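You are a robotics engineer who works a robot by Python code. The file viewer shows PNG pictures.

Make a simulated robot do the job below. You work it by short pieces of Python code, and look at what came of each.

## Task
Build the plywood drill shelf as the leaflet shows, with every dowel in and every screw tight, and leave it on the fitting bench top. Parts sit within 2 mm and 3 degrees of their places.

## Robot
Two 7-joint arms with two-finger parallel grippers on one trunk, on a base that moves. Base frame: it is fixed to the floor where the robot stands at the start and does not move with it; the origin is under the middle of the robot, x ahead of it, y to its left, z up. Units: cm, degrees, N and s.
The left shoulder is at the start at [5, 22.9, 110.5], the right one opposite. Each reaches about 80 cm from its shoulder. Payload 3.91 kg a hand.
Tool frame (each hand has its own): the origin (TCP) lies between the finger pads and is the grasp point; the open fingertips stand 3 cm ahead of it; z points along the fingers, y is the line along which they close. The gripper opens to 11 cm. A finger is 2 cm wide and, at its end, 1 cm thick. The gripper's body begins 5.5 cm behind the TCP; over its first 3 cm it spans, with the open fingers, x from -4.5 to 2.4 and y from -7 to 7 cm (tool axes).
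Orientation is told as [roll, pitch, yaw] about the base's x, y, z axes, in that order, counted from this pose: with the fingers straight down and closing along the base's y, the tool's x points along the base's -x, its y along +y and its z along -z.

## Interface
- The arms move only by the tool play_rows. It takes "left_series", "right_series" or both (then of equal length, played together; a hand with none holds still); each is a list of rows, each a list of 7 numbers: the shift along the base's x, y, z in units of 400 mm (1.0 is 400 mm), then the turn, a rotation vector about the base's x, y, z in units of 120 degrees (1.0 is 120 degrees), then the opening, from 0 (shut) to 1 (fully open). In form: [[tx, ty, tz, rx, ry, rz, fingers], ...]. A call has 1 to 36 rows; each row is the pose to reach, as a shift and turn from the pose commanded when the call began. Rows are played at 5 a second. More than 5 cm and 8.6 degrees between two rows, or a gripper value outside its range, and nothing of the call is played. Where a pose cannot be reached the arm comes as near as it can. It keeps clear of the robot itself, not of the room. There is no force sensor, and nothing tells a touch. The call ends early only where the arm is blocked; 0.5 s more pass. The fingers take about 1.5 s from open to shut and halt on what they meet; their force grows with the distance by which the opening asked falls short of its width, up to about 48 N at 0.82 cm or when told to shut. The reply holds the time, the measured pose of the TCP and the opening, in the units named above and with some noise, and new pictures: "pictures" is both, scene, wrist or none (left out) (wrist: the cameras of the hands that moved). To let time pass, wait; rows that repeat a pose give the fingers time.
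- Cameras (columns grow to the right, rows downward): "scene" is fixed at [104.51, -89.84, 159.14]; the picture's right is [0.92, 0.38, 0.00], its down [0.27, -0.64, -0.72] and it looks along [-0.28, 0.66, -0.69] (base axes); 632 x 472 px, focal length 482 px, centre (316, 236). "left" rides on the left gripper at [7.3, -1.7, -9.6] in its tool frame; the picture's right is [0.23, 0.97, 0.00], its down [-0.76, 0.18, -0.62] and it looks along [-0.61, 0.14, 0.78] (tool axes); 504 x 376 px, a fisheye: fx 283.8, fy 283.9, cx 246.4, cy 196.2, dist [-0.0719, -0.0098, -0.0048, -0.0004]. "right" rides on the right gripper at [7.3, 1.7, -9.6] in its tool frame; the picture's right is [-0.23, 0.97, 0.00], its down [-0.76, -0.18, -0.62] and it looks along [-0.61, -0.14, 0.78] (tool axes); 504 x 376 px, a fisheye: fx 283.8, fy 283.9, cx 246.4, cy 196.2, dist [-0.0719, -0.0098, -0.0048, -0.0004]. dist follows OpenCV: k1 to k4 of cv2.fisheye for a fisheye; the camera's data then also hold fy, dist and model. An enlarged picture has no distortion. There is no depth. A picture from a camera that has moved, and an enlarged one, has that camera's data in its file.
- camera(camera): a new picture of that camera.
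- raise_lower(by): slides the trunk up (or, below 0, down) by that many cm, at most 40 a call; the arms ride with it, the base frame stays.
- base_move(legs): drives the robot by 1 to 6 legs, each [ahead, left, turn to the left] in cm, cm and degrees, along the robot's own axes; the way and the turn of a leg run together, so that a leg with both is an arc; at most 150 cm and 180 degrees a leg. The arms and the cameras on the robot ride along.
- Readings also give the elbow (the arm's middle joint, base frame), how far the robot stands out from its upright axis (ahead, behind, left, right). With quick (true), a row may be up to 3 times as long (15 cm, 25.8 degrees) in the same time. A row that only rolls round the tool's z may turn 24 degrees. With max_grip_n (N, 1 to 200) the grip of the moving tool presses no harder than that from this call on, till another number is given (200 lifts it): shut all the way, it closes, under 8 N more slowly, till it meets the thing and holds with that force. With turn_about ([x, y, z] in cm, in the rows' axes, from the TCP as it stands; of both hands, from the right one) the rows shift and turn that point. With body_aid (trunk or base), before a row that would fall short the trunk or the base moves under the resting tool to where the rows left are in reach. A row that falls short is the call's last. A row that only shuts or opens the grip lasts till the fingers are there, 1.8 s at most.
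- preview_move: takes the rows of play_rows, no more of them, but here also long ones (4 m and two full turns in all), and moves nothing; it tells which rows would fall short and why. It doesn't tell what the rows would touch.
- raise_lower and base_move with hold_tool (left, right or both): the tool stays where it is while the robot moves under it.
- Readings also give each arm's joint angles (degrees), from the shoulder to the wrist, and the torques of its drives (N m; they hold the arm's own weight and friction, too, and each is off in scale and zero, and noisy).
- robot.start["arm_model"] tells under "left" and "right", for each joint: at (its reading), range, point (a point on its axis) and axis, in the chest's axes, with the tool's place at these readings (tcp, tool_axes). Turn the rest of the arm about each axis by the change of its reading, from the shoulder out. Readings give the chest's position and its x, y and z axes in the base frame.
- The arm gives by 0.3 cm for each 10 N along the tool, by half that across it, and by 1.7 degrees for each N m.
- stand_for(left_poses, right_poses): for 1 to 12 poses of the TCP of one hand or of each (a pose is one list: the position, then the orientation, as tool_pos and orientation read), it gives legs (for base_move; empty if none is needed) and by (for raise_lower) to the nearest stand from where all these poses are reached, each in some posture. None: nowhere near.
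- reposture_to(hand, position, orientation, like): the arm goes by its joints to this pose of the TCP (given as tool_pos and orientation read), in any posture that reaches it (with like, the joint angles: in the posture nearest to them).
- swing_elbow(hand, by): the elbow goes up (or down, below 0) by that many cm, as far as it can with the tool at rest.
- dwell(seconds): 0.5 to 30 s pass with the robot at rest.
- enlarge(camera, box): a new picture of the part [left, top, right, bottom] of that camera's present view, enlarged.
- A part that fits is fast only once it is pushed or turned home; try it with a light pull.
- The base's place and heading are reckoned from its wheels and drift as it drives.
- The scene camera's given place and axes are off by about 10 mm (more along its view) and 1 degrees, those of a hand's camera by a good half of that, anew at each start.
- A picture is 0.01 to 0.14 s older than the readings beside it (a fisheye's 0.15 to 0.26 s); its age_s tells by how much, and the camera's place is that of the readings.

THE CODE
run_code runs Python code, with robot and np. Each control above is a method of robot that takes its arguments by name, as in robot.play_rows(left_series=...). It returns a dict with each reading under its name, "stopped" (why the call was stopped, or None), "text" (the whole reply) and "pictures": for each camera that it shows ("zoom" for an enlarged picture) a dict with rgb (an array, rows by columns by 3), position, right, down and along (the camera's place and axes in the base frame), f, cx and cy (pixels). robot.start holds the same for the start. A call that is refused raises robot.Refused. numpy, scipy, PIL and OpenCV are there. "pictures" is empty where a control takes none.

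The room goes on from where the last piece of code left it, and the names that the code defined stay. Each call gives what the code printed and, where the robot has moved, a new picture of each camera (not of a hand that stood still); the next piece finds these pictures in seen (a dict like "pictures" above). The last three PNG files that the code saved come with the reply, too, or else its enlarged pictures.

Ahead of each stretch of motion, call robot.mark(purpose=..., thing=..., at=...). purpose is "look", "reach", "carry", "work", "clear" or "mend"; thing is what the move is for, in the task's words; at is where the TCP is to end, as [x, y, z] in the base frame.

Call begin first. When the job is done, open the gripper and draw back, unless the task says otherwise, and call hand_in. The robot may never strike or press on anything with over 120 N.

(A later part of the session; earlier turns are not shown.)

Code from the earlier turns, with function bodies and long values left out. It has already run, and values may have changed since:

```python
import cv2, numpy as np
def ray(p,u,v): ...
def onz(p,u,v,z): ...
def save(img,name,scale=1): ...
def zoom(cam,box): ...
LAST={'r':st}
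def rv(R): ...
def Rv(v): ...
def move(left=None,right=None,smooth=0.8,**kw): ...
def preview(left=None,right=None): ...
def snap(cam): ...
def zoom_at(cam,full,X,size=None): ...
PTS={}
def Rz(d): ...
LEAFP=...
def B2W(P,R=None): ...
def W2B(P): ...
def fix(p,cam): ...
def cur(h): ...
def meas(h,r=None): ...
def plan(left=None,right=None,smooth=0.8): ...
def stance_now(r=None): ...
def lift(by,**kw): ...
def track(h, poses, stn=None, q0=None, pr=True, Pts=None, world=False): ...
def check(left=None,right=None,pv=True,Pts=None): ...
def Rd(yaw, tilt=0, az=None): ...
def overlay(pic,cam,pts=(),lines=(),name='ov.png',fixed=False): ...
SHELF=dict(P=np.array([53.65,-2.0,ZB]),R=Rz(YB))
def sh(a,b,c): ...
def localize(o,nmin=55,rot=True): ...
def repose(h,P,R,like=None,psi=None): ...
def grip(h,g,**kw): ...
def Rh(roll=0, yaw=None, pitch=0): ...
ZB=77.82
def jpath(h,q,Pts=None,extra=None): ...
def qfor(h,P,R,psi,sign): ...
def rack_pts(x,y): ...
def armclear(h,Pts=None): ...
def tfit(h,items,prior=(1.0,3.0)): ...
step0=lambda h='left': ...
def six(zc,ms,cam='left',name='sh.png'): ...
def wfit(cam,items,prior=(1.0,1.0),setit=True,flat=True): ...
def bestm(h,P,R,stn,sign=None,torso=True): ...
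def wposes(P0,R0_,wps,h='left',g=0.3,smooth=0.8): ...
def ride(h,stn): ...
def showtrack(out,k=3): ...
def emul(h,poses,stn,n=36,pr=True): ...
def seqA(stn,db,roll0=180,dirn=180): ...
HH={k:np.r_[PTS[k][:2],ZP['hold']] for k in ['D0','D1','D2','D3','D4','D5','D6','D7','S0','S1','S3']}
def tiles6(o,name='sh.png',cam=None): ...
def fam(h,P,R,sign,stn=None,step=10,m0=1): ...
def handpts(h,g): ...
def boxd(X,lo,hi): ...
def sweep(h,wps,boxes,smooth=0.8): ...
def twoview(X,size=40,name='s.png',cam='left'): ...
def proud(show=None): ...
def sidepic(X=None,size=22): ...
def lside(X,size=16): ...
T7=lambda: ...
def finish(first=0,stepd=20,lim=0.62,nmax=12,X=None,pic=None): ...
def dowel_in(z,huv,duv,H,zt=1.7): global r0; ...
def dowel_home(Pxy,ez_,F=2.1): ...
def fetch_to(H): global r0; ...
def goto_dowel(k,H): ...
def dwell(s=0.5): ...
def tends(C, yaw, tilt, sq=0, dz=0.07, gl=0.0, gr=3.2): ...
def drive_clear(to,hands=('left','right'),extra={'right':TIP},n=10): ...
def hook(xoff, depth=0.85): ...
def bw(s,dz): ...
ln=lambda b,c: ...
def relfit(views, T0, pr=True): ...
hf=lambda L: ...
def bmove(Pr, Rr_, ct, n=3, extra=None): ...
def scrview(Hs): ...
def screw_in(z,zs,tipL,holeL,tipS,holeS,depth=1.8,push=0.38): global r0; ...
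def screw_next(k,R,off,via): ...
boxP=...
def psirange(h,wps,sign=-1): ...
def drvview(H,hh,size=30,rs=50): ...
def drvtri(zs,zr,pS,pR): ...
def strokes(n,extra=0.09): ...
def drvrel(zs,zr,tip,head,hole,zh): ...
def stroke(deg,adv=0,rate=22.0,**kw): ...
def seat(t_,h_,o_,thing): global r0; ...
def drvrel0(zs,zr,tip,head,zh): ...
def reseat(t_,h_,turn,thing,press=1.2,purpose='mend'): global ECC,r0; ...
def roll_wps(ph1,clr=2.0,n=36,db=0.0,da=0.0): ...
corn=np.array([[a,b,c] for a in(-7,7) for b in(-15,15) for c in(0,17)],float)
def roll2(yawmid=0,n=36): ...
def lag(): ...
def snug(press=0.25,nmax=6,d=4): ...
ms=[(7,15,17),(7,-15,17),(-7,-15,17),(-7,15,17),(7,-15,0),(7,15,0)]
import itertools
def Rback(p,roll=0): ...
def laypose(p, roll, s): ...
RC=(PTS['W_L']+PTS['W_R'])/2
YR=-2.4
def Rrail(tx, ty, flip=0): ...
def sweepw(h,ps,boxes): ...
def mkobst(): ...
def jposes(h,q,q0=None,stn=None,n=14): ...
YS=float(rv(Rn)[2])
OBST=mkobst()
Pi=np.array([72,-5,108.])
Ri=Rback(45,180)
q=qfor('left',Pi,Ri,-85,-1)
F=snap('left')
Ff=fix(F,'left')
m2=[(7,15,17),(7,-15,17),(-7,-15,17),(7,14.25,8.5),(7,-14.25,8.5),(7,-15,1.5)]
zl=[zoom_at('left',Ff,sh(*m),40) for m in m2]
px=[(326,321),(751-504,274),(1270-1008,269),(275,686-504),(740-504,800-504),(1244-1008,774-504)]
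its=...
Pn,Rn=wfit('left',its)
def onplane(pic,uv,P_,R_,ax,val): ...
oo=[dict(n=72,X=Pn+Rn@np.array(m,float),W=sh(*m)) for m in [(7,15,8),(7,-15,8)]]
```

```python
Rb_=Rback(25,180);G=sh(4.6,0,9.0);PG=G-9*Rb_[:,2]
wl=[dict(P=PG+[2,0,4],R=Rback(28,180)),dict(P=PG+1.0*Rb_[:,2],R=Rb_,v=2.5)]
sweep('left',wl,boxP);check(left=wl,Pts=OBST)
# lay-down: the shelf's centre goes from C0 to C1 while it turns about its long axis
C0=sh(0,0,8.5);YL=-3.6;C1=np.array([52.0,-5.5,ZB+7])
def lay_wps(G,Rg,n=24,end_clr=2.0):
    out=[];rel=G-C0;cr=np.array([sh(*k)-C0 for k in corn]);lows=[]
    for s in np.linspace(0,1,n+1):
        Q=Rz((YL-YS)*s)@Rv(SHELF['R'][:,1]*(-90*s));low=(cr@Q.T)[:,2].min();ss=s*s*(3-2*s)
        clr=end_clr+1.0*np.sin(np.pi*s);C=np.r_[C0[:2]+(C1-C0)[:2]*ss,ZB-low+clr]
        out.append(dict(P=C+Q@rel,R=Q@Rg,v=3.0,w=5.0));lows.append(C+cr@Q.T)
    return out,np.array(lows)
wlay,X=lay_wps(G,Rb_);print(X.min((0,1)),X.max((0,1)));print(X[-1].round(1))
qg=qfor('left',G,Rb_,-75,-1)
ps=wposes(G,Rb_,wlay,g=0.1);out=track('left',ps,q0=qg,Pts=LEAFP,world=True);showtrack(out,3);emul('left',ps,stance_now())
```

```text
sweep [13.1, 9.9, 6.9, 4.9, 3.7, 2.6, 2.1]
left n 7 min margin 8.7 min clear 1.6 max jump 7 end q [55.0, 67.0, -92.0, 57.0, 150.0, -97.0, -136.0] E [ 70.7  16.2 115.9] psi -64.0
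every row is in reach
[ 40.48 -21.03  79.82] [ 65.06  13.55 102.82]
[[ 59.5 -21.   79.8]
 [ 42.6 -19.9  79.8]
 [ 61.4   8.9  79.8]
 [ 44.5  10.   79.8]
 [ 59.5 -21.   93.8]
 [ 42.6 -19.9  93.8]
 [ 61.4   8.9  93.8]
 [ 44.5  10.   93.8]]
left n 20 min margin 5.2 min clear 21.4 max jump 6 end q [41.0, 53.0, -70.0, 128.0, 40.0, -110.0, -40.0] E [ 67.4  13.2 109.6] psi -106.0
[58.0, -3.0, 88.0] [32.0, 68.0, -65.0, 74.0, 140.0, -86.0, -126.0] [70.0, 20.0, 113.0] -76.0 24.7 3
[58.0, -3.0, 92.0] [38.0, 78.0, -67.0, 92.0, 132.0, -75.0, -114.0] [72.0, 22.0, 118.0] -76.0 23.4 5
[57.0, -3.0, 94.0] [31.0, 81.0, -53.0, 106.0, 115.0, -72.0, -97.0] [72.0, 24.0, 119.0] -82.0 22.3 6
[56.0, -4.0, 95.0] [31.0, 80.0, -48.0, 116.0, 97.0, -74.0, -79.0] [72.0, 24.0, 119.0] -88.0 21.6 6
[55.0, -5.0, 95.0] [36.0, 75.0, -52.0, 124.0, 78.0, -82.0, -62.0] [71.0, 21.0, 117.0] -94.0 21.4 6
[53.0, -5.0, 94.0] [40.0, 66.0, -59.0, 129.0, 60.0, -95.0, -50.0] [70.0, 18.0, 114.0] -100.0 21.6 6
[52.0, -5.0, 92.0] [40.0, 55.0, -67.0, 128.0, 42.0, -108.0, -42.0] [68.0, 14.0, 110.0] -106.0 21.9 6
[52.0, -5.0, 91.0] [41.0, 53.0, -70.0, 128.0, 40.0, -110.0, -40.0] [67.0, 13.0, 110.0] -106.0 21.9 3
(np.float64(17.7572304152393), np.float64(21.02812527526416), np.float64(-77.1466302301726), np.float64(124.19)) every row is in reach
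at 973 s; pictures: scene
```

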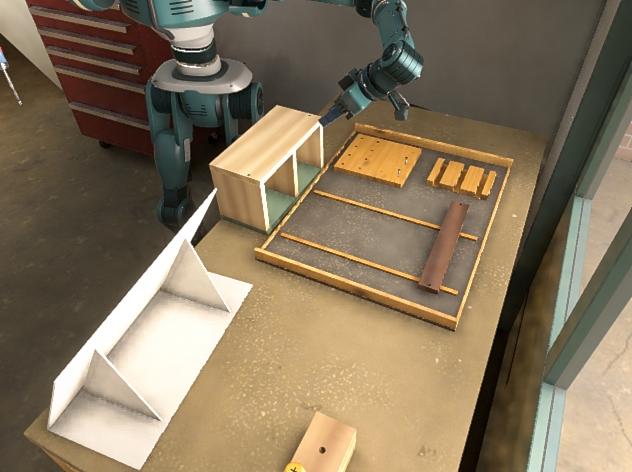

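```python
o_=[]
for (P_,R_,g_),a in zip(ps,out):
    Qs=R_@Rb_.T;Cs=P_-Qs@(G-C0);W=P_-19*R_[:,2];pts=np.array([a[1]+(W-a[1])*s for s in np.linspace(0,1,9)]);L=(pts-Cs)@Qs@SHELF['R']
    o_.append(round(float(np.linalg.norm(np.maximum(np.abs(L)-[7,15,8.5],0),axis=1).min()-5),1))
print(o_)
robot.mark(purpose='reach',thing='shelf (divider, from behind)',at=W2B(G).tolist())
move(left=wl,smooth=0.5);dwell()
F=snap('left');Ff=fix(F,'left')
z=zoom_at('left',Ff,sh(7,0,8.5),190);save(overlay(z,'left',[],[[sh(7,-0.75,1.5),sh(7,-0.75,15.5),sh(7,0.75,15.5),sh(7,0.75,1.5),sh(7,-0.75,1.5)]],name=None),'g.png',1.8)
```

```text
[8.7, 9.1, 9.6, 9.8, 9.8, 9.8, 9.8, 9.8, 9.8, 9.8, 9.8, 9.8, 9.8, 9.8, 9.8, 9.8, 9.8, 9.8, 9.8, 9.8]
left [59.13, -9.5, 90.11] [-0.1, -64.9, 167.4] w 3.94 err [ 0.02 -0.04 -0.09] [ 0.02 -0.11  0.05] q [59.2, 66.8, -100.3, 57.2, 153.5, -95.8, -137.9]
at 976 s; pictures: scene, left, g.png
```

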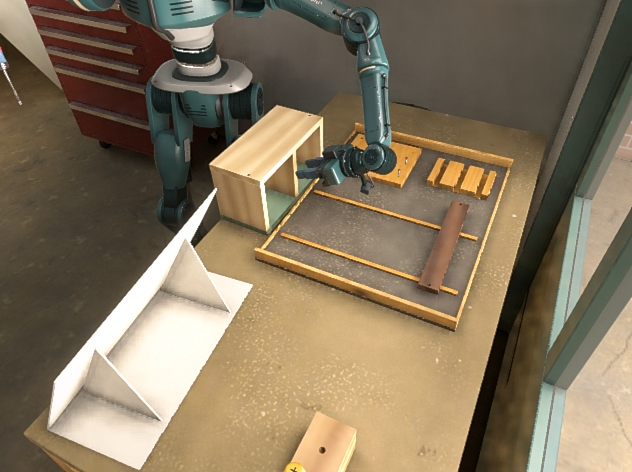

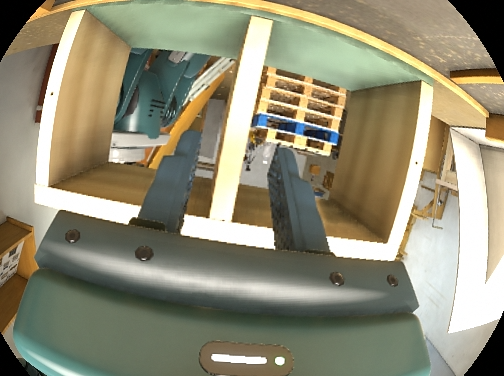

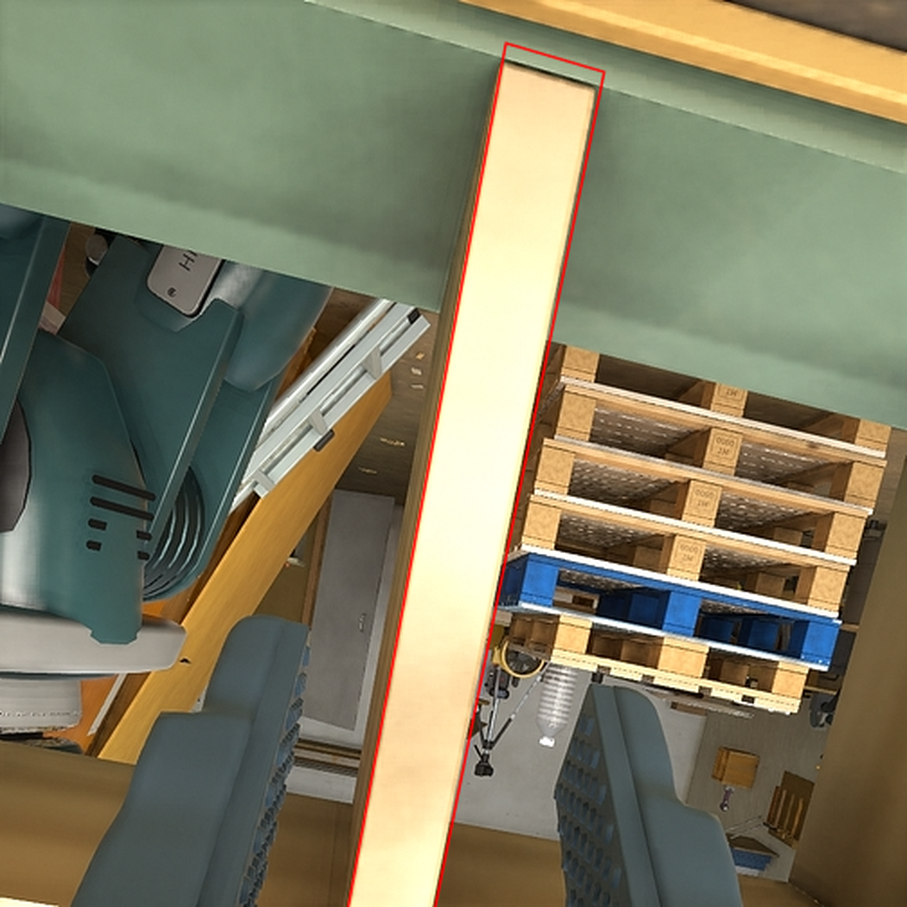

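```python
r0=LAST['r']
move(left=[dict(P=G-2.5*Rb_[:,2],v=2.5),dict(P=G,v=1.3,g=0.25)],smooth=0.5,quiet=True);step0('left')
grip('left',0.0);step0('left')
zA=snap('left')
wlay,X=lay_wps(G,Rb_);wlay[0]['v']=1.2
robot.mark(purpose='carry',thing='shelf (lay it on its front)',at=W2B(wlay[-1]['P']+[0,0,-2]).tolist())
CT=np.array([Rb_.T@(sh(*k)-G) for k in corn])
move(left=wlay,smooth=0.5);dwell();step0('left');print(B2W(LAST['r']['left_elbow']))
S=snap('scene');zs=zoom_at('scene',fix(S,'scene'),C1+[0,0,2],170)
Pm,Rm=meas('left');X=Pm+CT@Rm.T;print(X.round(1))
save(overlay(zs,'scene',list(X),name=None),'s.png',2)
zB=snap('left');save(np.concatenate([zA['rgb'],zB['rgb']],1),'g.png',1.5)
```

```text
cmd [58.33 -2.56 86.82] meas [58.33 -2.58 86.78] err [-0.   -0.02 -0.04] rot [ 0.03 -0.1  -0.05] F [-0.8  0.9  1.1 -0.1 -0.2  0.1]
left [52.04, -8.01, 86.74] [-0.2, -64.9, 167.3] w 1.48 err [-0.   -0.15 -0.08] [ 0.06 -0.12 -0.14] q [51.4, 67.9, -95.3, 72.0, 151.4, -81.8, -134.3]
cmd [58.33 -2.56 86.82] meas [58.35 -2.71 86.74] err [ 0.02 -0.15 -0.08] rot [ 0.07 -0.11 -0.14] F [-3.2  2.   2.1 -0.3 -0.6  0.6]
left [44.98, -9.97, 91.43] [0.2, 24.7, 169.4] w 1.47 err [ 0.08 -0.06  0.01] [-0.12  0.33 -0.03] q [69.2, 55.5, -101.1, 128.3, 50.7, -97.8, -28.2]
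cmd [51.5  -5.47 91.42] meas [51.6  -5.52 91.43] err [ 0.1  -0.05  0.01] rot [-0.07  0.31  0.11] F [-8.8  0.6 14.6 -0.5 -1.2 -0.2]
[ 68.8    8.92 117.13]
[[ 59.6 -21.1  79.8]
 [ 42.6 -20.   79.9]
 [ 61.4   8.9  79.8]
 [ 44.5   9.9  79.8]
 [ 59.7 -21.   93.8]
 [ 42.7 -20.   93.9]
 [ 61.5   8.9  93.8]
 [ 44.5   9.9  93.8]]
at 984 s; pictures: scene, left, s.png, g.png
```

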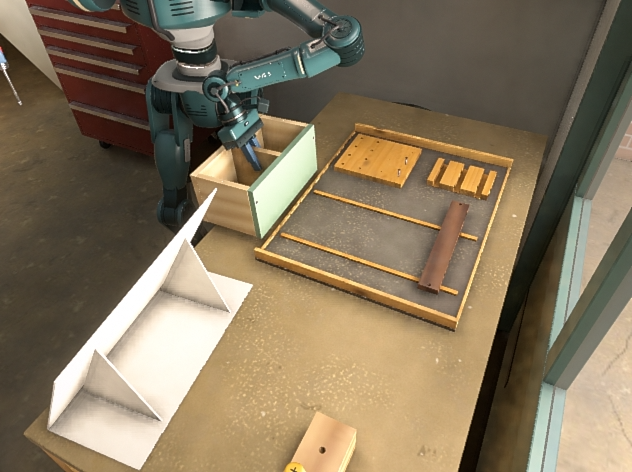

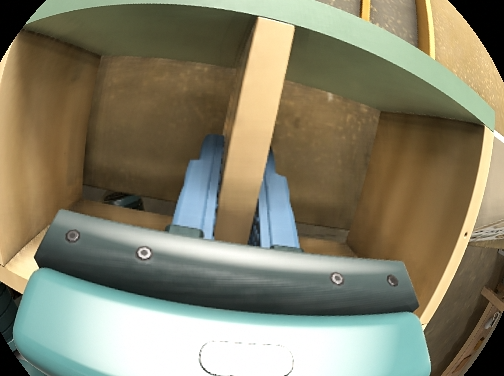

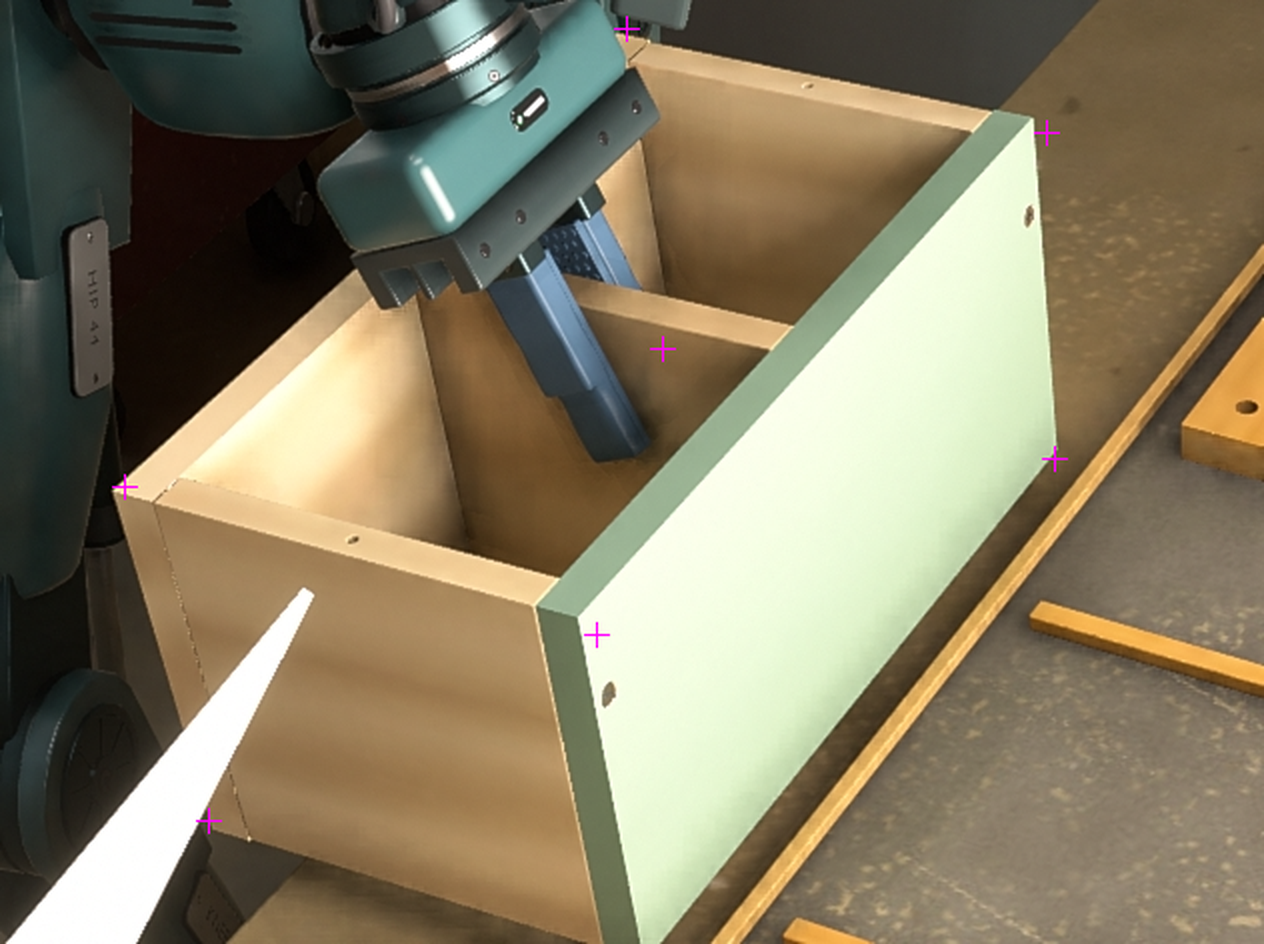

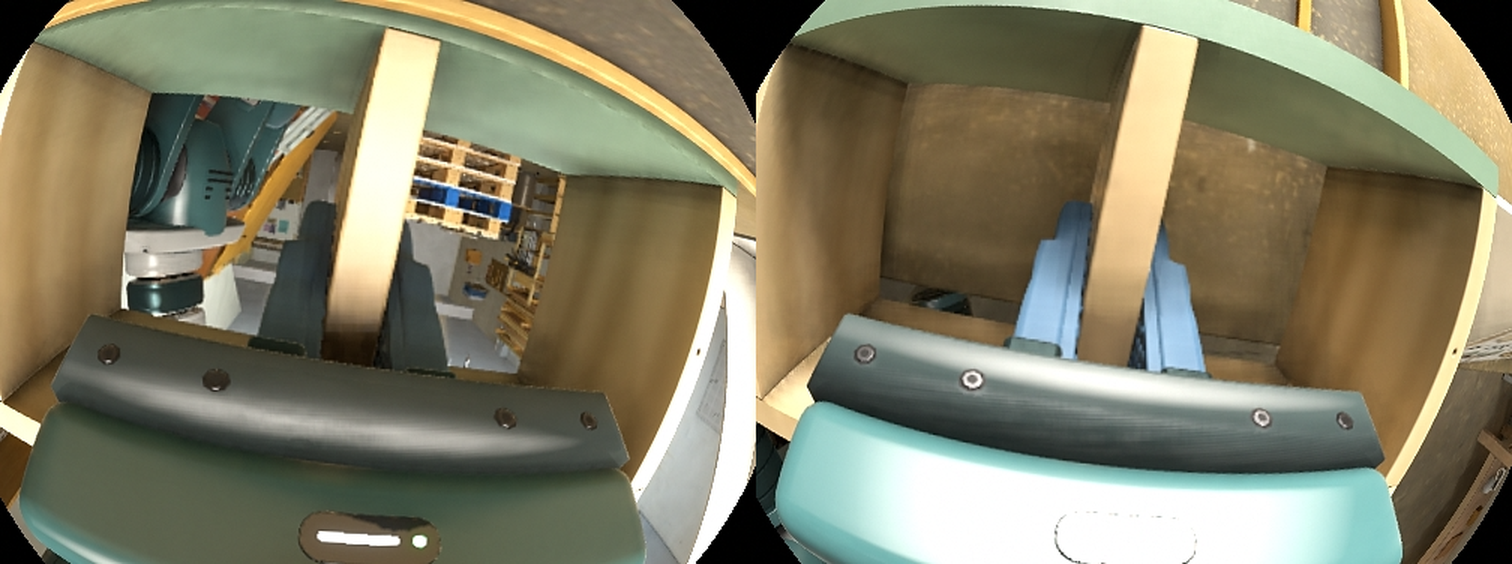

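```python
# new frame for the lying shelf: a' = away from the robot (-8.5..8.5), b, c' = up (0..14)
SHELF['P']=np.r_[C1[:2],ZB+2];SHELF['R']=Rz(YL)
its=[(zs,(113/2,490/2),(-8.5,-15,14)),(zs,(579/2,617/2),(8.5,-15,14)),(zs,(1034/2,118/2),(8.5,15,14)),(zs,(1058/2,450/2),(8.5,15,0)),(zs,(249/2,838/2),(-7,-15,0)),(zs,(352/2,540/2),(0,-14.24,14)),(zs,(808/2,86/2),(0,14.15,14))]
Pn,Rn=wfit('scene',its,prior=(1.0,4.0))
P,R=cur('left');Pm,Rm=meas('left');Qc=Rz(YL)@Rn.T;print(rv(Qc))
T=np.r_[C1[:2]+[0.15,0],ZB]+Qc@(Pm-Pn)+(P-Pm)*[1,1,0];print(T-P)
r0=LAST['r']
move(left=[dict(P=T+[0,0,0.7],R=Qc@R,v=1.0),dict(P=T+[0,0,-0.3],v=0.4)],smooth=0.3,quiet=True);dwell();step0('left')
S=snap('scene');zs=zoom_at('scene',fix(S,'scene'),C1,180);SHELF['P']=np.r_[C1[:2]+[0.15,0],ZB]
cornL=np.array([[a,b,c] for a in(-8.5,8.5) for b in(-15,15) for c in(0,14)],float)
save(overlay(zs,'scene',[sh(*k) for k in cornL],name=None),'s.png',2)
```

```text
fit d [ 0.15 -0.02  0.03 -0.23 -2.33 -0.09] rms mm 0.21 sd [0.04 0.06 0.05 0.04 0.06 0.05]
pose [52.15 -5.52 79.85] [-0.16 -2.33 -3.69]
[0.23 2.33 0.09]
[ 0.47 -0.03 -2.01]
cmd [51.97 -5.49 89.11] meas [52.05 -5.58 89.43] err [ 0.09 -0.09  0.32] rot [-0.08  0.07 -0.13] F [ -2.5   0.9 -10.1  -0.4  -0.2  -0.1]
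at 986 s; pictures: scene, left, s.png
```

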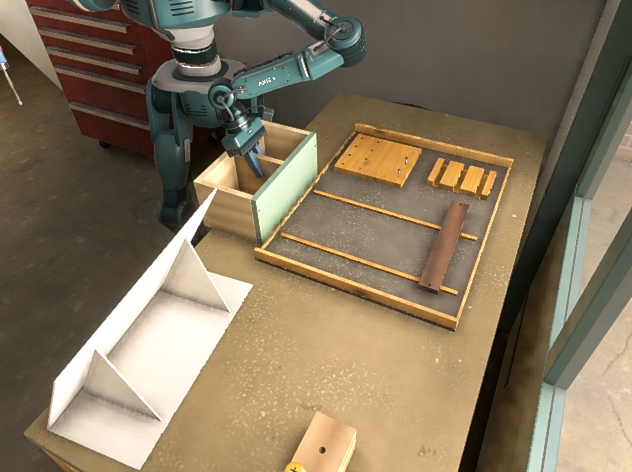

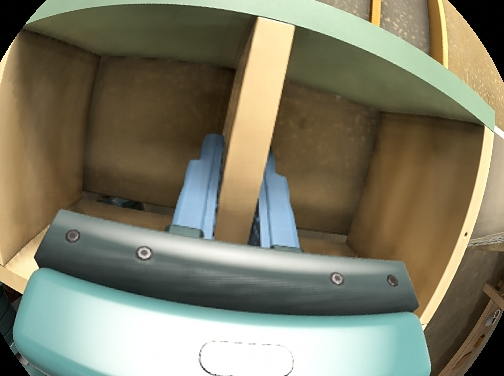

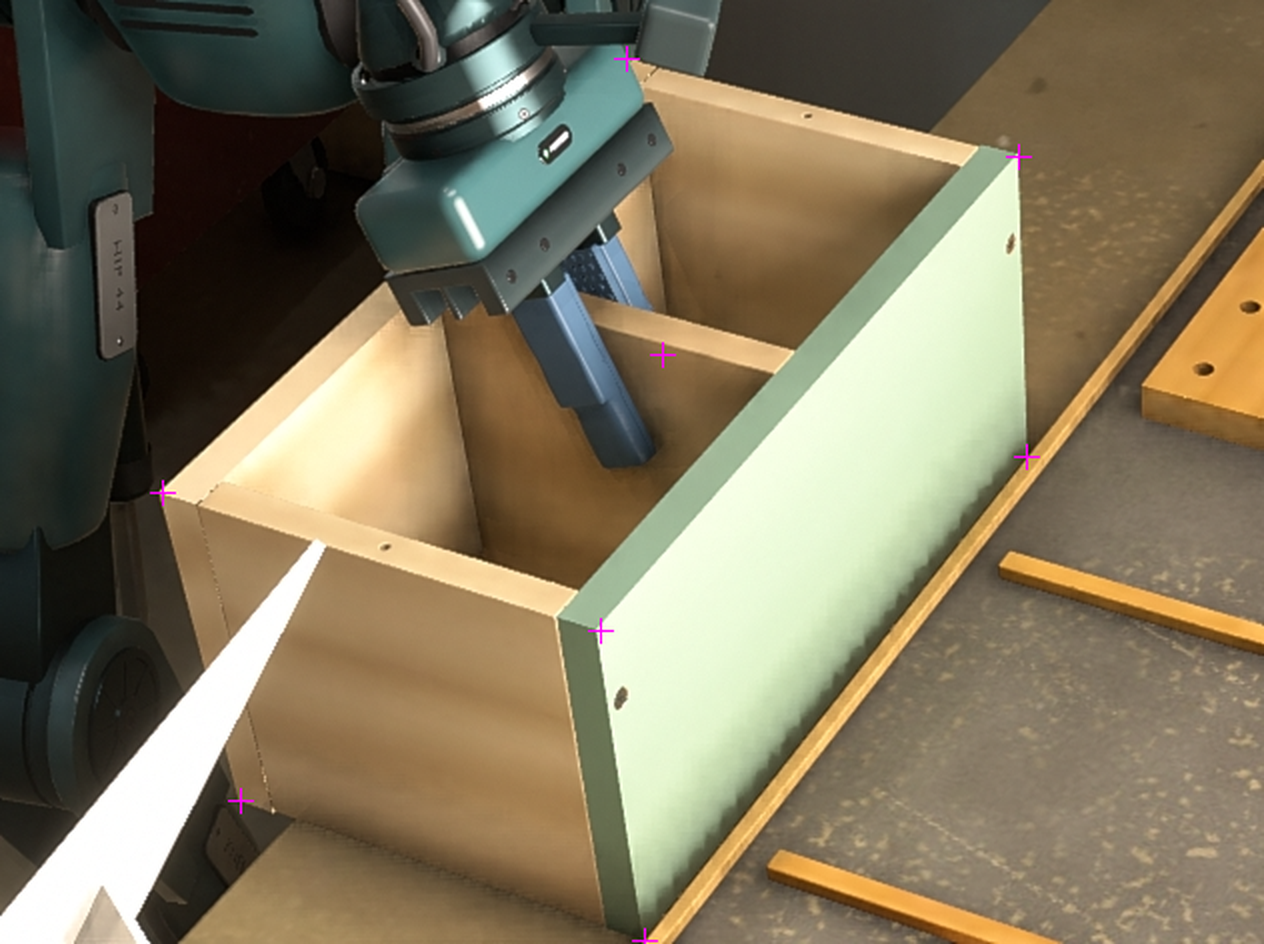

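```python
Sf=fix(S,'scene');zr_=zoom_at('scene',Sf,np.r_[RC[:2],80],200);save(overlay(zr_,'scene',[PTS[k] for k in ['W_L','W_R','WcFL','WcFR','WcNL','WcNR']],name=None),'s.png',2)
s0=stance_now()
for flip in (0,180):
  for cz in (108,112,116):
    stn=(s0[0],s0[1],s0[2],cz);o=[]
    for tl in (0,2,4,6,8,10):
        R_=Rrail(tl,35,flip);G=np.r_[RC[:2],80.0]+Rz(YR)@[0,4.5,0]-2.2*R_[:,2];m,q=bestm('left',G,R_,stn,-1);m2_,q2=bestm('left',G+[0,0,4],R_,stn,-1)
        if m>5: o.append((tl,round(float(m)),round(float(m2_)),q.round().astype(int).tolist()))
    print(flip,cz,o[:2])
```

```text
0 108 [(4, 21, 27, [46, 58, 39, 23, 34, -83, -84]), (6, 27, 33, [41, 56, 43, 29, 34, -84, -84])]
0 112 [(6, 16, 27, [44, 57, 41, 18, 35, -76, -89]), (8, 24, 32, [38, 54, 46, 26, 34, -78, -88])]
0 116 [(10, 16, 30, [39, 54, 45, 18, 36, -69, -94])]
180 108 [(4, 21, 27, [46, 58, 39, 23, 34, -83, 96]), (6, 27, 33, [41, 56, 43, 29, 34, -84, 96])]
180 112 [(6, 16, 27, [44, 57, 41, 18, 35, -76, 91]), (8, 24, 32, [38, 54, 46, 26, 34, -78, 92])]
180 116 [(10, 16, 30, [39, 54, 45, 18, 36, -69, 86])]
at 986 s; pictures: s.png
```

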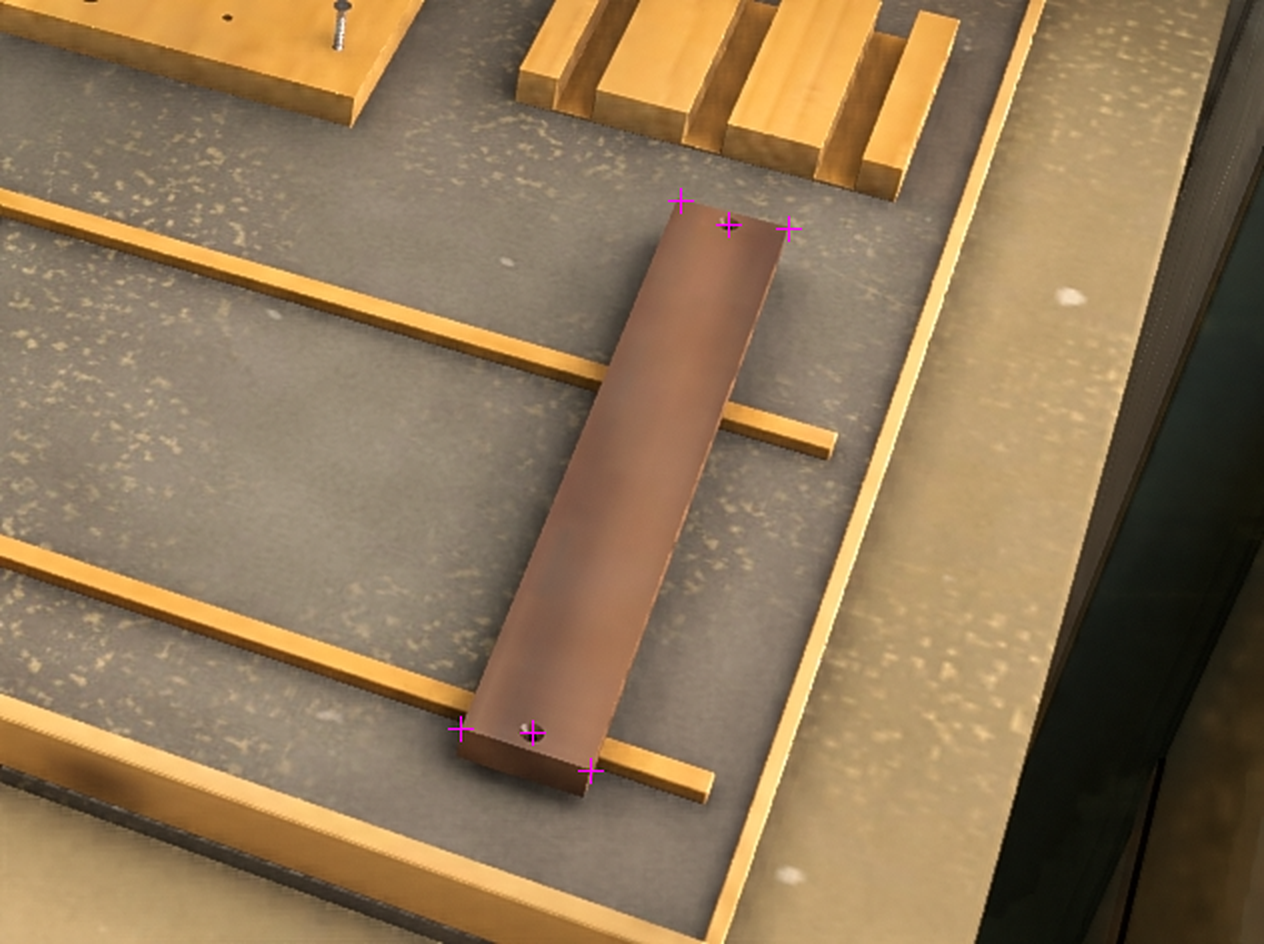

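```python
zf=fix(zr_,'scene')
for p_ in ((600,372),(836,438),(470,699),(712,779)): print(onz(zf,p_[0]/2,p_[1]/2,79.38).round(2),end=' ')
print('lip',onz(zf,905/2,380/2,79.6).round(1))
boxL=[((-8.5,-15,0),(8.5,15,14))]
def mkobst():
    pts=[sh(a,b,c) for a in np.linspace(-8.5,8.5,5) for b in np.linspace(-15,15,11) for c in (0,7,14)]
    return np.concatenate([LEAFP,np.array(pts)])
OBST=mkobst();YS=YL
res=[]
for x,y,hd,cz in itertools.product((8,12,16),(6,10,14),(-5,-15,-25),(116,122)):
    stn=(x,y,hd,cz);o={}
    o['drv']=min(bestm('right',sh(0,b,15.5+13.8+dz),Rd(-90),stn,1)[0] for b in(-14.2,14.2) for dz in (3,-0.4))
    R_=Rrail(0,35,0);o['rail']=bestm('left',sh(0,4.5,14.6)-2.2*R_[:,2],R_,stn,-1)[0]
    best=-99
    for tl in (14,22):
        Rs=Rd(-20,tl,-20)
        a=min(bestm('left',PTS[k]+[0,0,1.9],Rs,stn,-1)[0] for k in('S3','S4'))
        b=min(max(bestm('left',sh(0,b,21),Rd(az,tl,az),stn,-1)[0] for az in(-50,-80,-110)) for b in(-14.2,14.2))
        if min(a,b)>best: best=min(a,b);o['tl']=tl
    o['scr']=best
    o['hold']=bestm('left',sh(-4.5,0,12.5),Rd(YS,30,YS),stn,-1)[0]
    o['up0']=bestm('left',sh(4.6,0,10.5),Rd(YS,0,YS),stn,-1)[0]
    o['up1']=bestm('left',np.array([50.5,-5,ZB+13.1]),Rh(180),stn,-1)[0]
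    res.append((min(v for k,v in o.items() if k!='tl'),stn,{k:round(float(v)) for k,v in o.items()}))
for a in sorted(res,key=lambda a:-a[0])[:12]: print(a[1],a[2])
```

```text
[98.01 -1.2  79.38] [106.97  -1.58  79.38] [ 97.39 -19.09  79.38] [105.8  -19.57  79.38] lip [108.9   2.3  79.6]
(12, 14, -25, 122) {'drv': 16, 'rail': 30, 'tl': 22, 'scr': 22, 'hold': 25, 'up0': 34, 'up1': 16}
(12, 14, -25, 116) {'drv': 15, 'rail': 26, 'tl': 22, 'scr': 22, 'hold': 25, 'up0': 35, 'up1': 15}
(12, 10, -15, 122) {'drv': 22, 'rail': 33, 'tl': 22, 'scr': 16, 'hold': 23, 'up0': 27, 'up1': 15}
(12, 10, -15, 116) {'drv': 21, 'rail': 30, 'tl': 22, 'scr': 16, 'hold': 22, 'up0': 28, 'up1': 14}
(12, 6, -15, 116) {'drv': 14, 'rail': 25, 'tl': 22, 'scr': 24, 'hold': 28, 'up0': 35, 'up1': 13}
(12, 6, -15, 122) {'drv': 15, 'rail': 29, 'tl': 22, 'scr': 24, 'hold': 27, 'up0': 35, 'up1': 13}
(8, 14, -25, 122) {'drv': 11, 'rail': 37, 'tl': 22, 'scr': 22, 'hold': 28, 'up0': 33, 'up1': 23}
(12, 6, -5, 116) {'drv': 26, 'rail': 35, 'tl': 22, 'scr': 11, 'hold': 21, 'up0': 22, 'up1': 13}
(8, 6, -15, 116) {'drv': 10, 'rail': 34, 'tl': 22, 'scr': 22, 'hold': 31, 'up0': 34, 'up1': 21}
(8, 14, -25, 116) {'drv': 10, 'rail': 33, 'tl': 22, 'scr': 22, 'hold': 29, 'up0': 34, 'up1': 22}
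(12, 10, -25, 122) {'drv': 9, 'rail': 25, 'tl': 14, 'scr': 21, 'hold': 29, 'up0': 41, 'up1': 15}
(16, 14, -25, 122) {'drv': 20, 'rail': 23, 'tl': 22, 'scr': 18, 'hold': 21, 'up0': 34, 'up1': 9}
at 986 s; pictures: none, as the robot has not moved
```

```python
P,R=cur('left');RR=Rrail(6,35,0);TIPR=np.r_[RC[:2],79.95]+Rz(YR)@[0,2.4,0];GR=TIPR-3*RR[:,2];print(GR)
HI=np.array([90,0,102.5])
wl=[dict(P=P+[0,0,0.3],g=0.36,n=3),dict(P=P-7.5*R[:,2]+[2.5,0,0.8],v=2.5),dict(P=[60,-5,103],R=Rd(200,0)),dict(P=[76,-3,104],R=Rz(-45)@Rrail(0,18,0),g=0.55),dict(P=HI,R=RR)]
boxLP=[((-8.5,-15,0),(-7,15,14)),((7,-15,0),(8.5,15,14)),((-8.5,-15,0),(8.5,-13.5,14)),((-8.5,13.5,0),(8.5,15,14)),((-8.5,-0.75,0),(8.5,0.75,14))]
sweep('left',wl,boxLP);out=track('left',plan(left=wl)['left'],Pts=OBST);showtrack(out,3);preview(left=wl)
stn=(s0[0],s0[1],s0[2],110);ps=wposes(HI-[0,0,14],RR,[dict(P=GR+[-1,0,4]),dict(P=GR+[0,0,2.5]),dict(P=GR)]);o2=track('left',ps,stn=stn,q0=out[-1][0],Pts=OBST,world=True);emul('left',ps,stn);
```

```text
[100.3   -2.69  82.39]
sweep [-0.4, 0.2, 0.8, 1.2, 1.2, 1.1, 1.4, 2.9, 4.2, 5.5, 6.8, 7.8, 8.4, 9.5, 11.3, 13.6, 15.5, 17.0, 18.6, 20.3, 22.2, 24.1, 24.9]
left n 23 min margin 11.3 min clear -1.4 max jump 8 end q [106.0, 105.0, -111.0, 81.0, 108.0, -54.0, -49.0] E [ 69.6  33.8 121.6] psi -88.0
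[52.0, -5.0, 89.0] [68.0, 56.0, -103.0, 125.0, 49.0, -93.0, -30.0] [69.0, 10.0, 116.0] -86.0 -0.3 1
[52.0, -5.0, 91.0] [70.0, 56.0, -103.0, 127.0, 51.0, -94.0, -29.0] [69.0, 10.0, 117.0] -86.0 -0.8 2
[52.0, -5.0, 97.0] [81.0, 61.0, -100.0, 133.0, 63.0, -97.0, -30.0] [71.0, 11.0, 121.0] -86.0 2.2 4
[58.0, -5.0, 101.0] [90.0, 77.0, -99.0, 128.0, 80.0, -88.0, -38.0] [72.0, 19.0, 124.0] -86.0 6.1 6
[66.0, -4.0, 103.0] [86.0, 91.0, -90.0, 115.0, 94.0, -82.0, -51.0] [72.0, 27.0, 124.0] -88.0 9.5 6
[77.0, -3.0, 104.0] [94.0, 98.0, -97.0, 95.0, 105.0, -77.0, -62.0] [71.0, 30.0, 124.0] -88.0 17.0 6
[83.0, -2.0, 103.0] [99.0, 102.0, -104.0, 89.0, 107.0, -66.0, -57.0] [70.0, 32.0, 123.0] -88.0 22.4 4
[89.0, -0.0, 103.0] [105.0, 105.0, -110.0, 82.0, 108.0, -56.0, -50.0] [70.0, 34.0, 122.0] -88.0 25.9 4
[90.0, -0.0, 102.0] [106.0, 105.0, -111.0, 81.0, 108.0, -54.0, -49.0] [70.0, 34.0, 122.0] -88.0 26.4 2
every row is in reach
left n 5 min margin 4.2 min clear 12.6 max jump 18 end q [74.0, 74.0, -112.0, 24.0, 160.0, -58.0, -87.0] E [ 72.   18.  106.4] psi -54.0
(np.float64(17.871309710526774), np.float64(21.001935307972964), np.float64(-77.1466302301726), 110) every row is in reach
at 986 s; pictures: scene
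```

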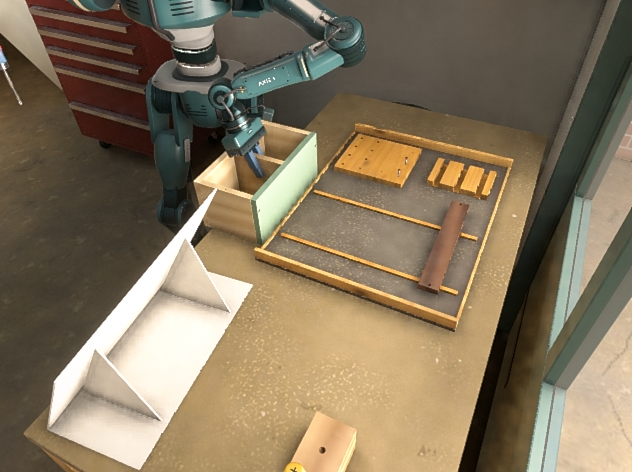

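```python
robot.mark(purpose='reach',thing='rail',at=W2B(GR).tolist())
move(left=wl,smooth=0.6)
lift(110-stance_now()[3]);print(cur('left')[0])
wl=[dict(P=GR+[-1.0,0.5,4.5],v=3),dict(P=GR+[0,0,3.3],v=1.5)];check(left=wl,Pts=OBST)
move(left=wl,smooth=0.5);dwell();step0('left');armclear('left')
F=snap('left');Ff=fix(F,'left');rl=[PTS[k] for k in ['WcFL','WcFR','WcNR','WcNL','WcFL']]
z=zoom('left',[150,30,350,230]);save(overlay(z,'left',[],[rl],name=None),'g.png',2)
S=snap('scene');Pm,Rm=meas('left');w=LAST['r']['left_width']/2;tips=[Pm+Rm@[x,y,3] for x in(-1,1) for y in(-w,w)]
zs=zoom_at('scene',fix(S,'scene'),GR,80);save(overlay(zs,'scene',tips,[rl],name=None),'s.png',1.5)
```

```text
left [84.0, -9.16, 102.59] [7.5, -35.1, -103.5] w 6.1 err [0.22 0.05 0.09] [-0.35 -0.08  0.25] q [80.9, 104.2, -95.1, 80.5, 118.4, -47.5, -52.8]
None base [14.63, 20.39, -84.2] chest [14.79, 20.5, 109.98] t 993.0 out [47.3, 29.5, 72.7, 53.0]
left [83.89, -9.22, 88.45] [7.5, -35.0, -103.7] w 6.1 err [0. 0. 0.] [0. 0. 0.] q [83.0, 104.3, -96.8, 80.7, 117.6, -47.8, -52.5]
right [-4.98, -23.42, 106.23] [0.1, 0.2, -124.0] w 2.68 err [0. 0. 0.] [0. 0. 0.] q [108.1, 53.4, -84.6, 106.1, -73.4, 105.7, -84.8]
[90.11  0.   88.45]
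left n 6 min margin 18.4 min clear 14.4 max jump 12 end q [80.0, 78.0, -105.0, 31.0, 146.0, -59.0, -81.0] E [ 72.3  20.1 108. ] psi -66.0
every row is in reach
left [93.62, -13.22, 85.52] [7.4, -35.0, -103.8] w 6.1 err [-0.06 -0.08 -0.17] [ 0.02  0.08 -0.16] q [76.8, 78.5, -101.4, 30.6, 144.6, -59.2, -81.0]
cmd [100.3   -2.69  85.69] meas [100.27  -2.77  85.51] err [-0.03 -0.08 -0.18] rot [ 0.02  0.16 -0.11] F [ 29.6   1.3 -25.9  -3.8   3.3  -2.6]
elbow [ 72.2  20.2 107.7] clear 14.3
at 995 s; pictures: scene, right, left, g.png, s.png
```

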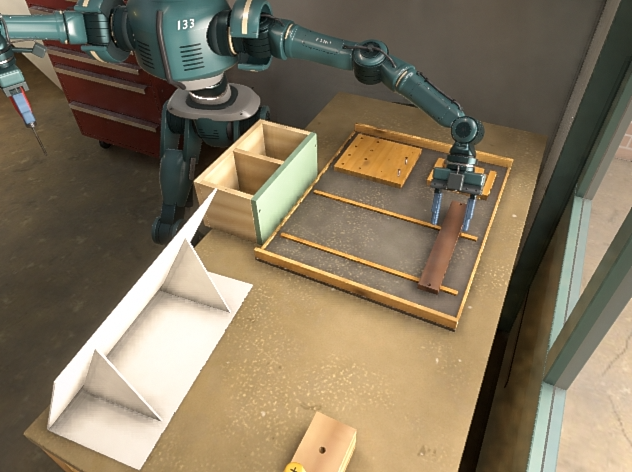

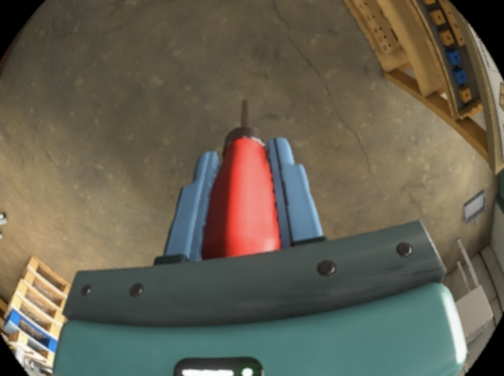

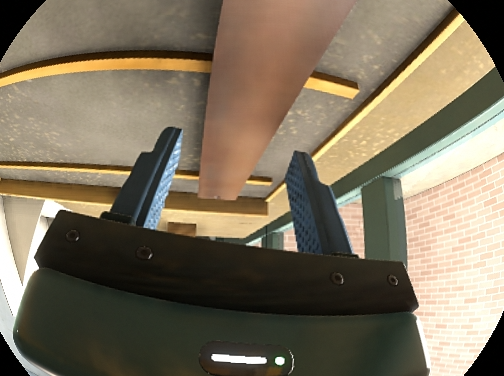

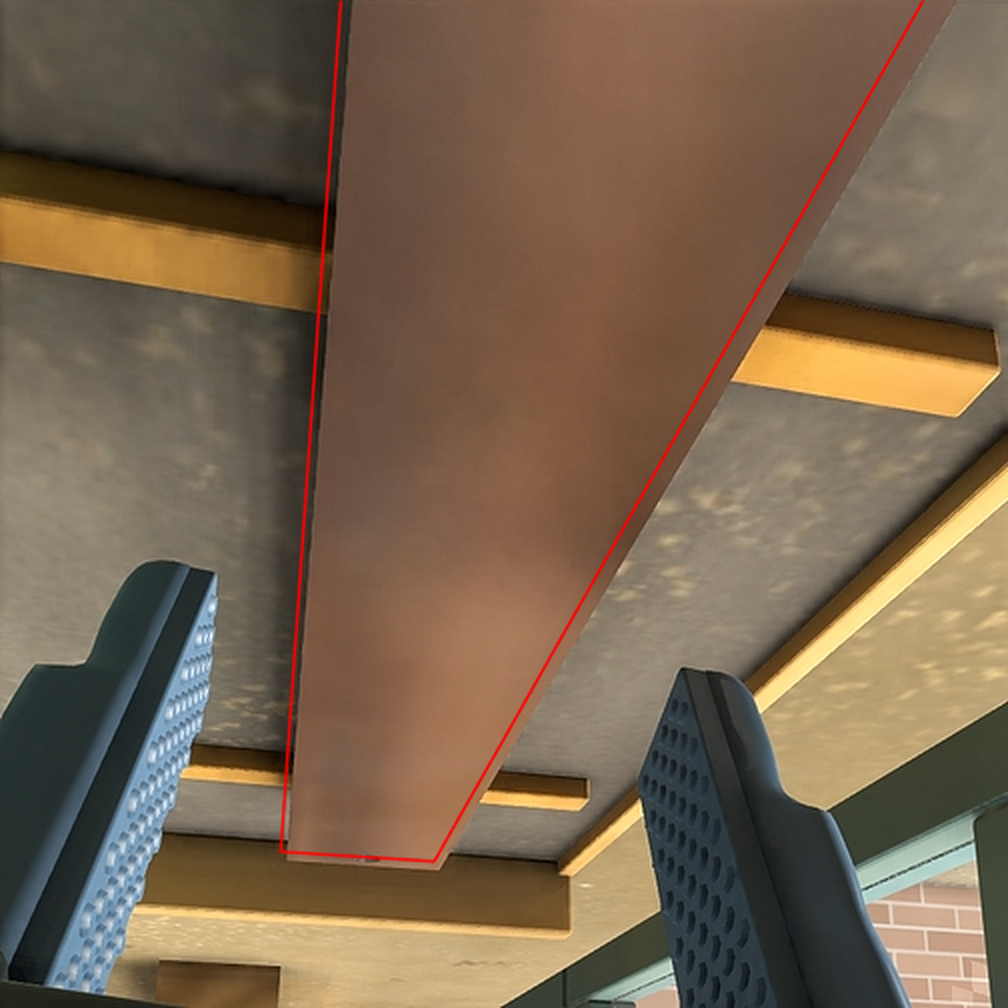

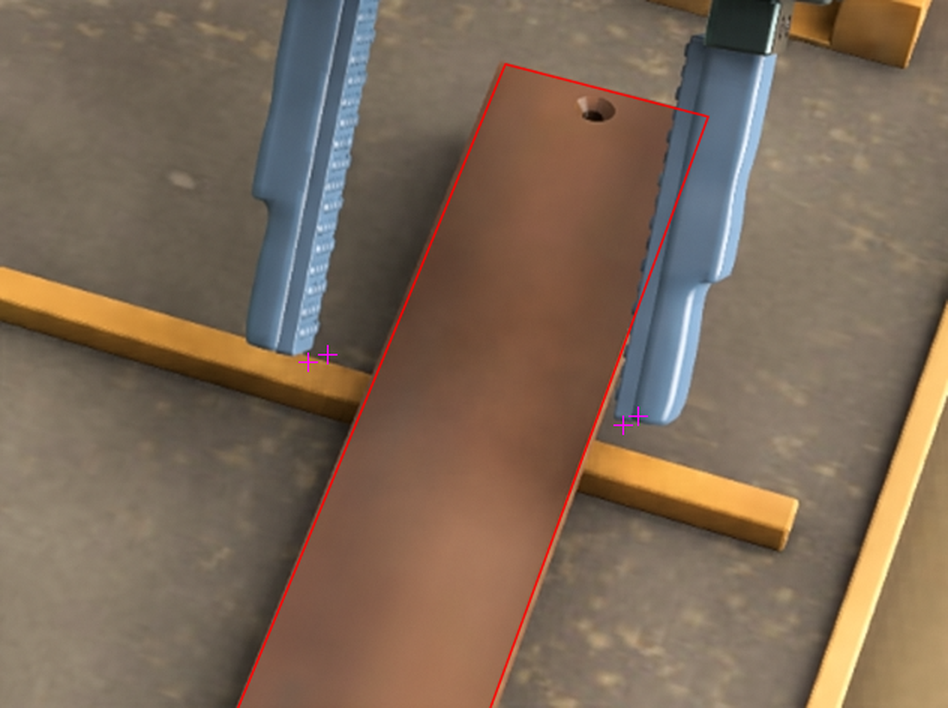

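```python
G=GR+[0.17,0,0.1];r0=LAST['r']
move(left=[dict(P=G+[0,0,1.2],v=1.3),dict(P=G,v=0.7,g=0.5)],smooth=0.3,quiet=True);step0('left')
grip('left',0.0);step0('left')
robot.mark(purpose='carry',thing='rail',at=W2B(sh(0,2.4,17)).tolist())
move(left=[dict(P=G+[0,0,1.5],v=1.0),dict(P=G+[-2.5,0,6],v=2.5,R=Rrail(0,35,0))],smooth=0.4);dwell()
S=snap('scene');Sf=fix(S,'scene');Pm,Rm=meas('left');C_=Pm+3*Rm[:,2]+Rz(YR)@[0,-2.4,0.9]
zs=zoom_at('scene',Sf,C_,160);save(zs['rgb'],'s.png',2)
z=zoom('left',[150,30,350,230]);save(z['rgb'],'g.png',2)
```

```text
cmd [100.47  -2.69  82.49] meas [100.42  -2.67  82.45] err [-0.05  0.02 -0.04] rot [-0.01 -0.08 -0.04] F [ 1.6  2.1  2.4  0.1  0.2 -0.1]
left [93.8, -13.12, 82.5] [7.1, -34.6, -103.5] w 4.42 err [-0.05  0.04  0.01] [ 0.47  0.23 -0.03] q [67.8, 73.0, -98.8, 21.3, 152.1, -60.5, -86.5]
cmd [100.47  -2.69  82.49] meas [100.42  -2.65  82.5 ] err [-0.05  0.04  0.01] rot [ 0.43  0.28 -0.03] F [ 1.4  2.4  1.1  0.   0.3 -0.1]
left [91.22, -12.71, 88.35] [0.0, -34.9, -99.4] w 4.42 err [-0.14  0.15 -0.14] [ 0.1  -0.02  0.05] q [82.4, 83.2, -98.0, 38.9, 134.8, -64.8, -70.7]
at 999 s; pictures: scene, left, s.png, g.png
```

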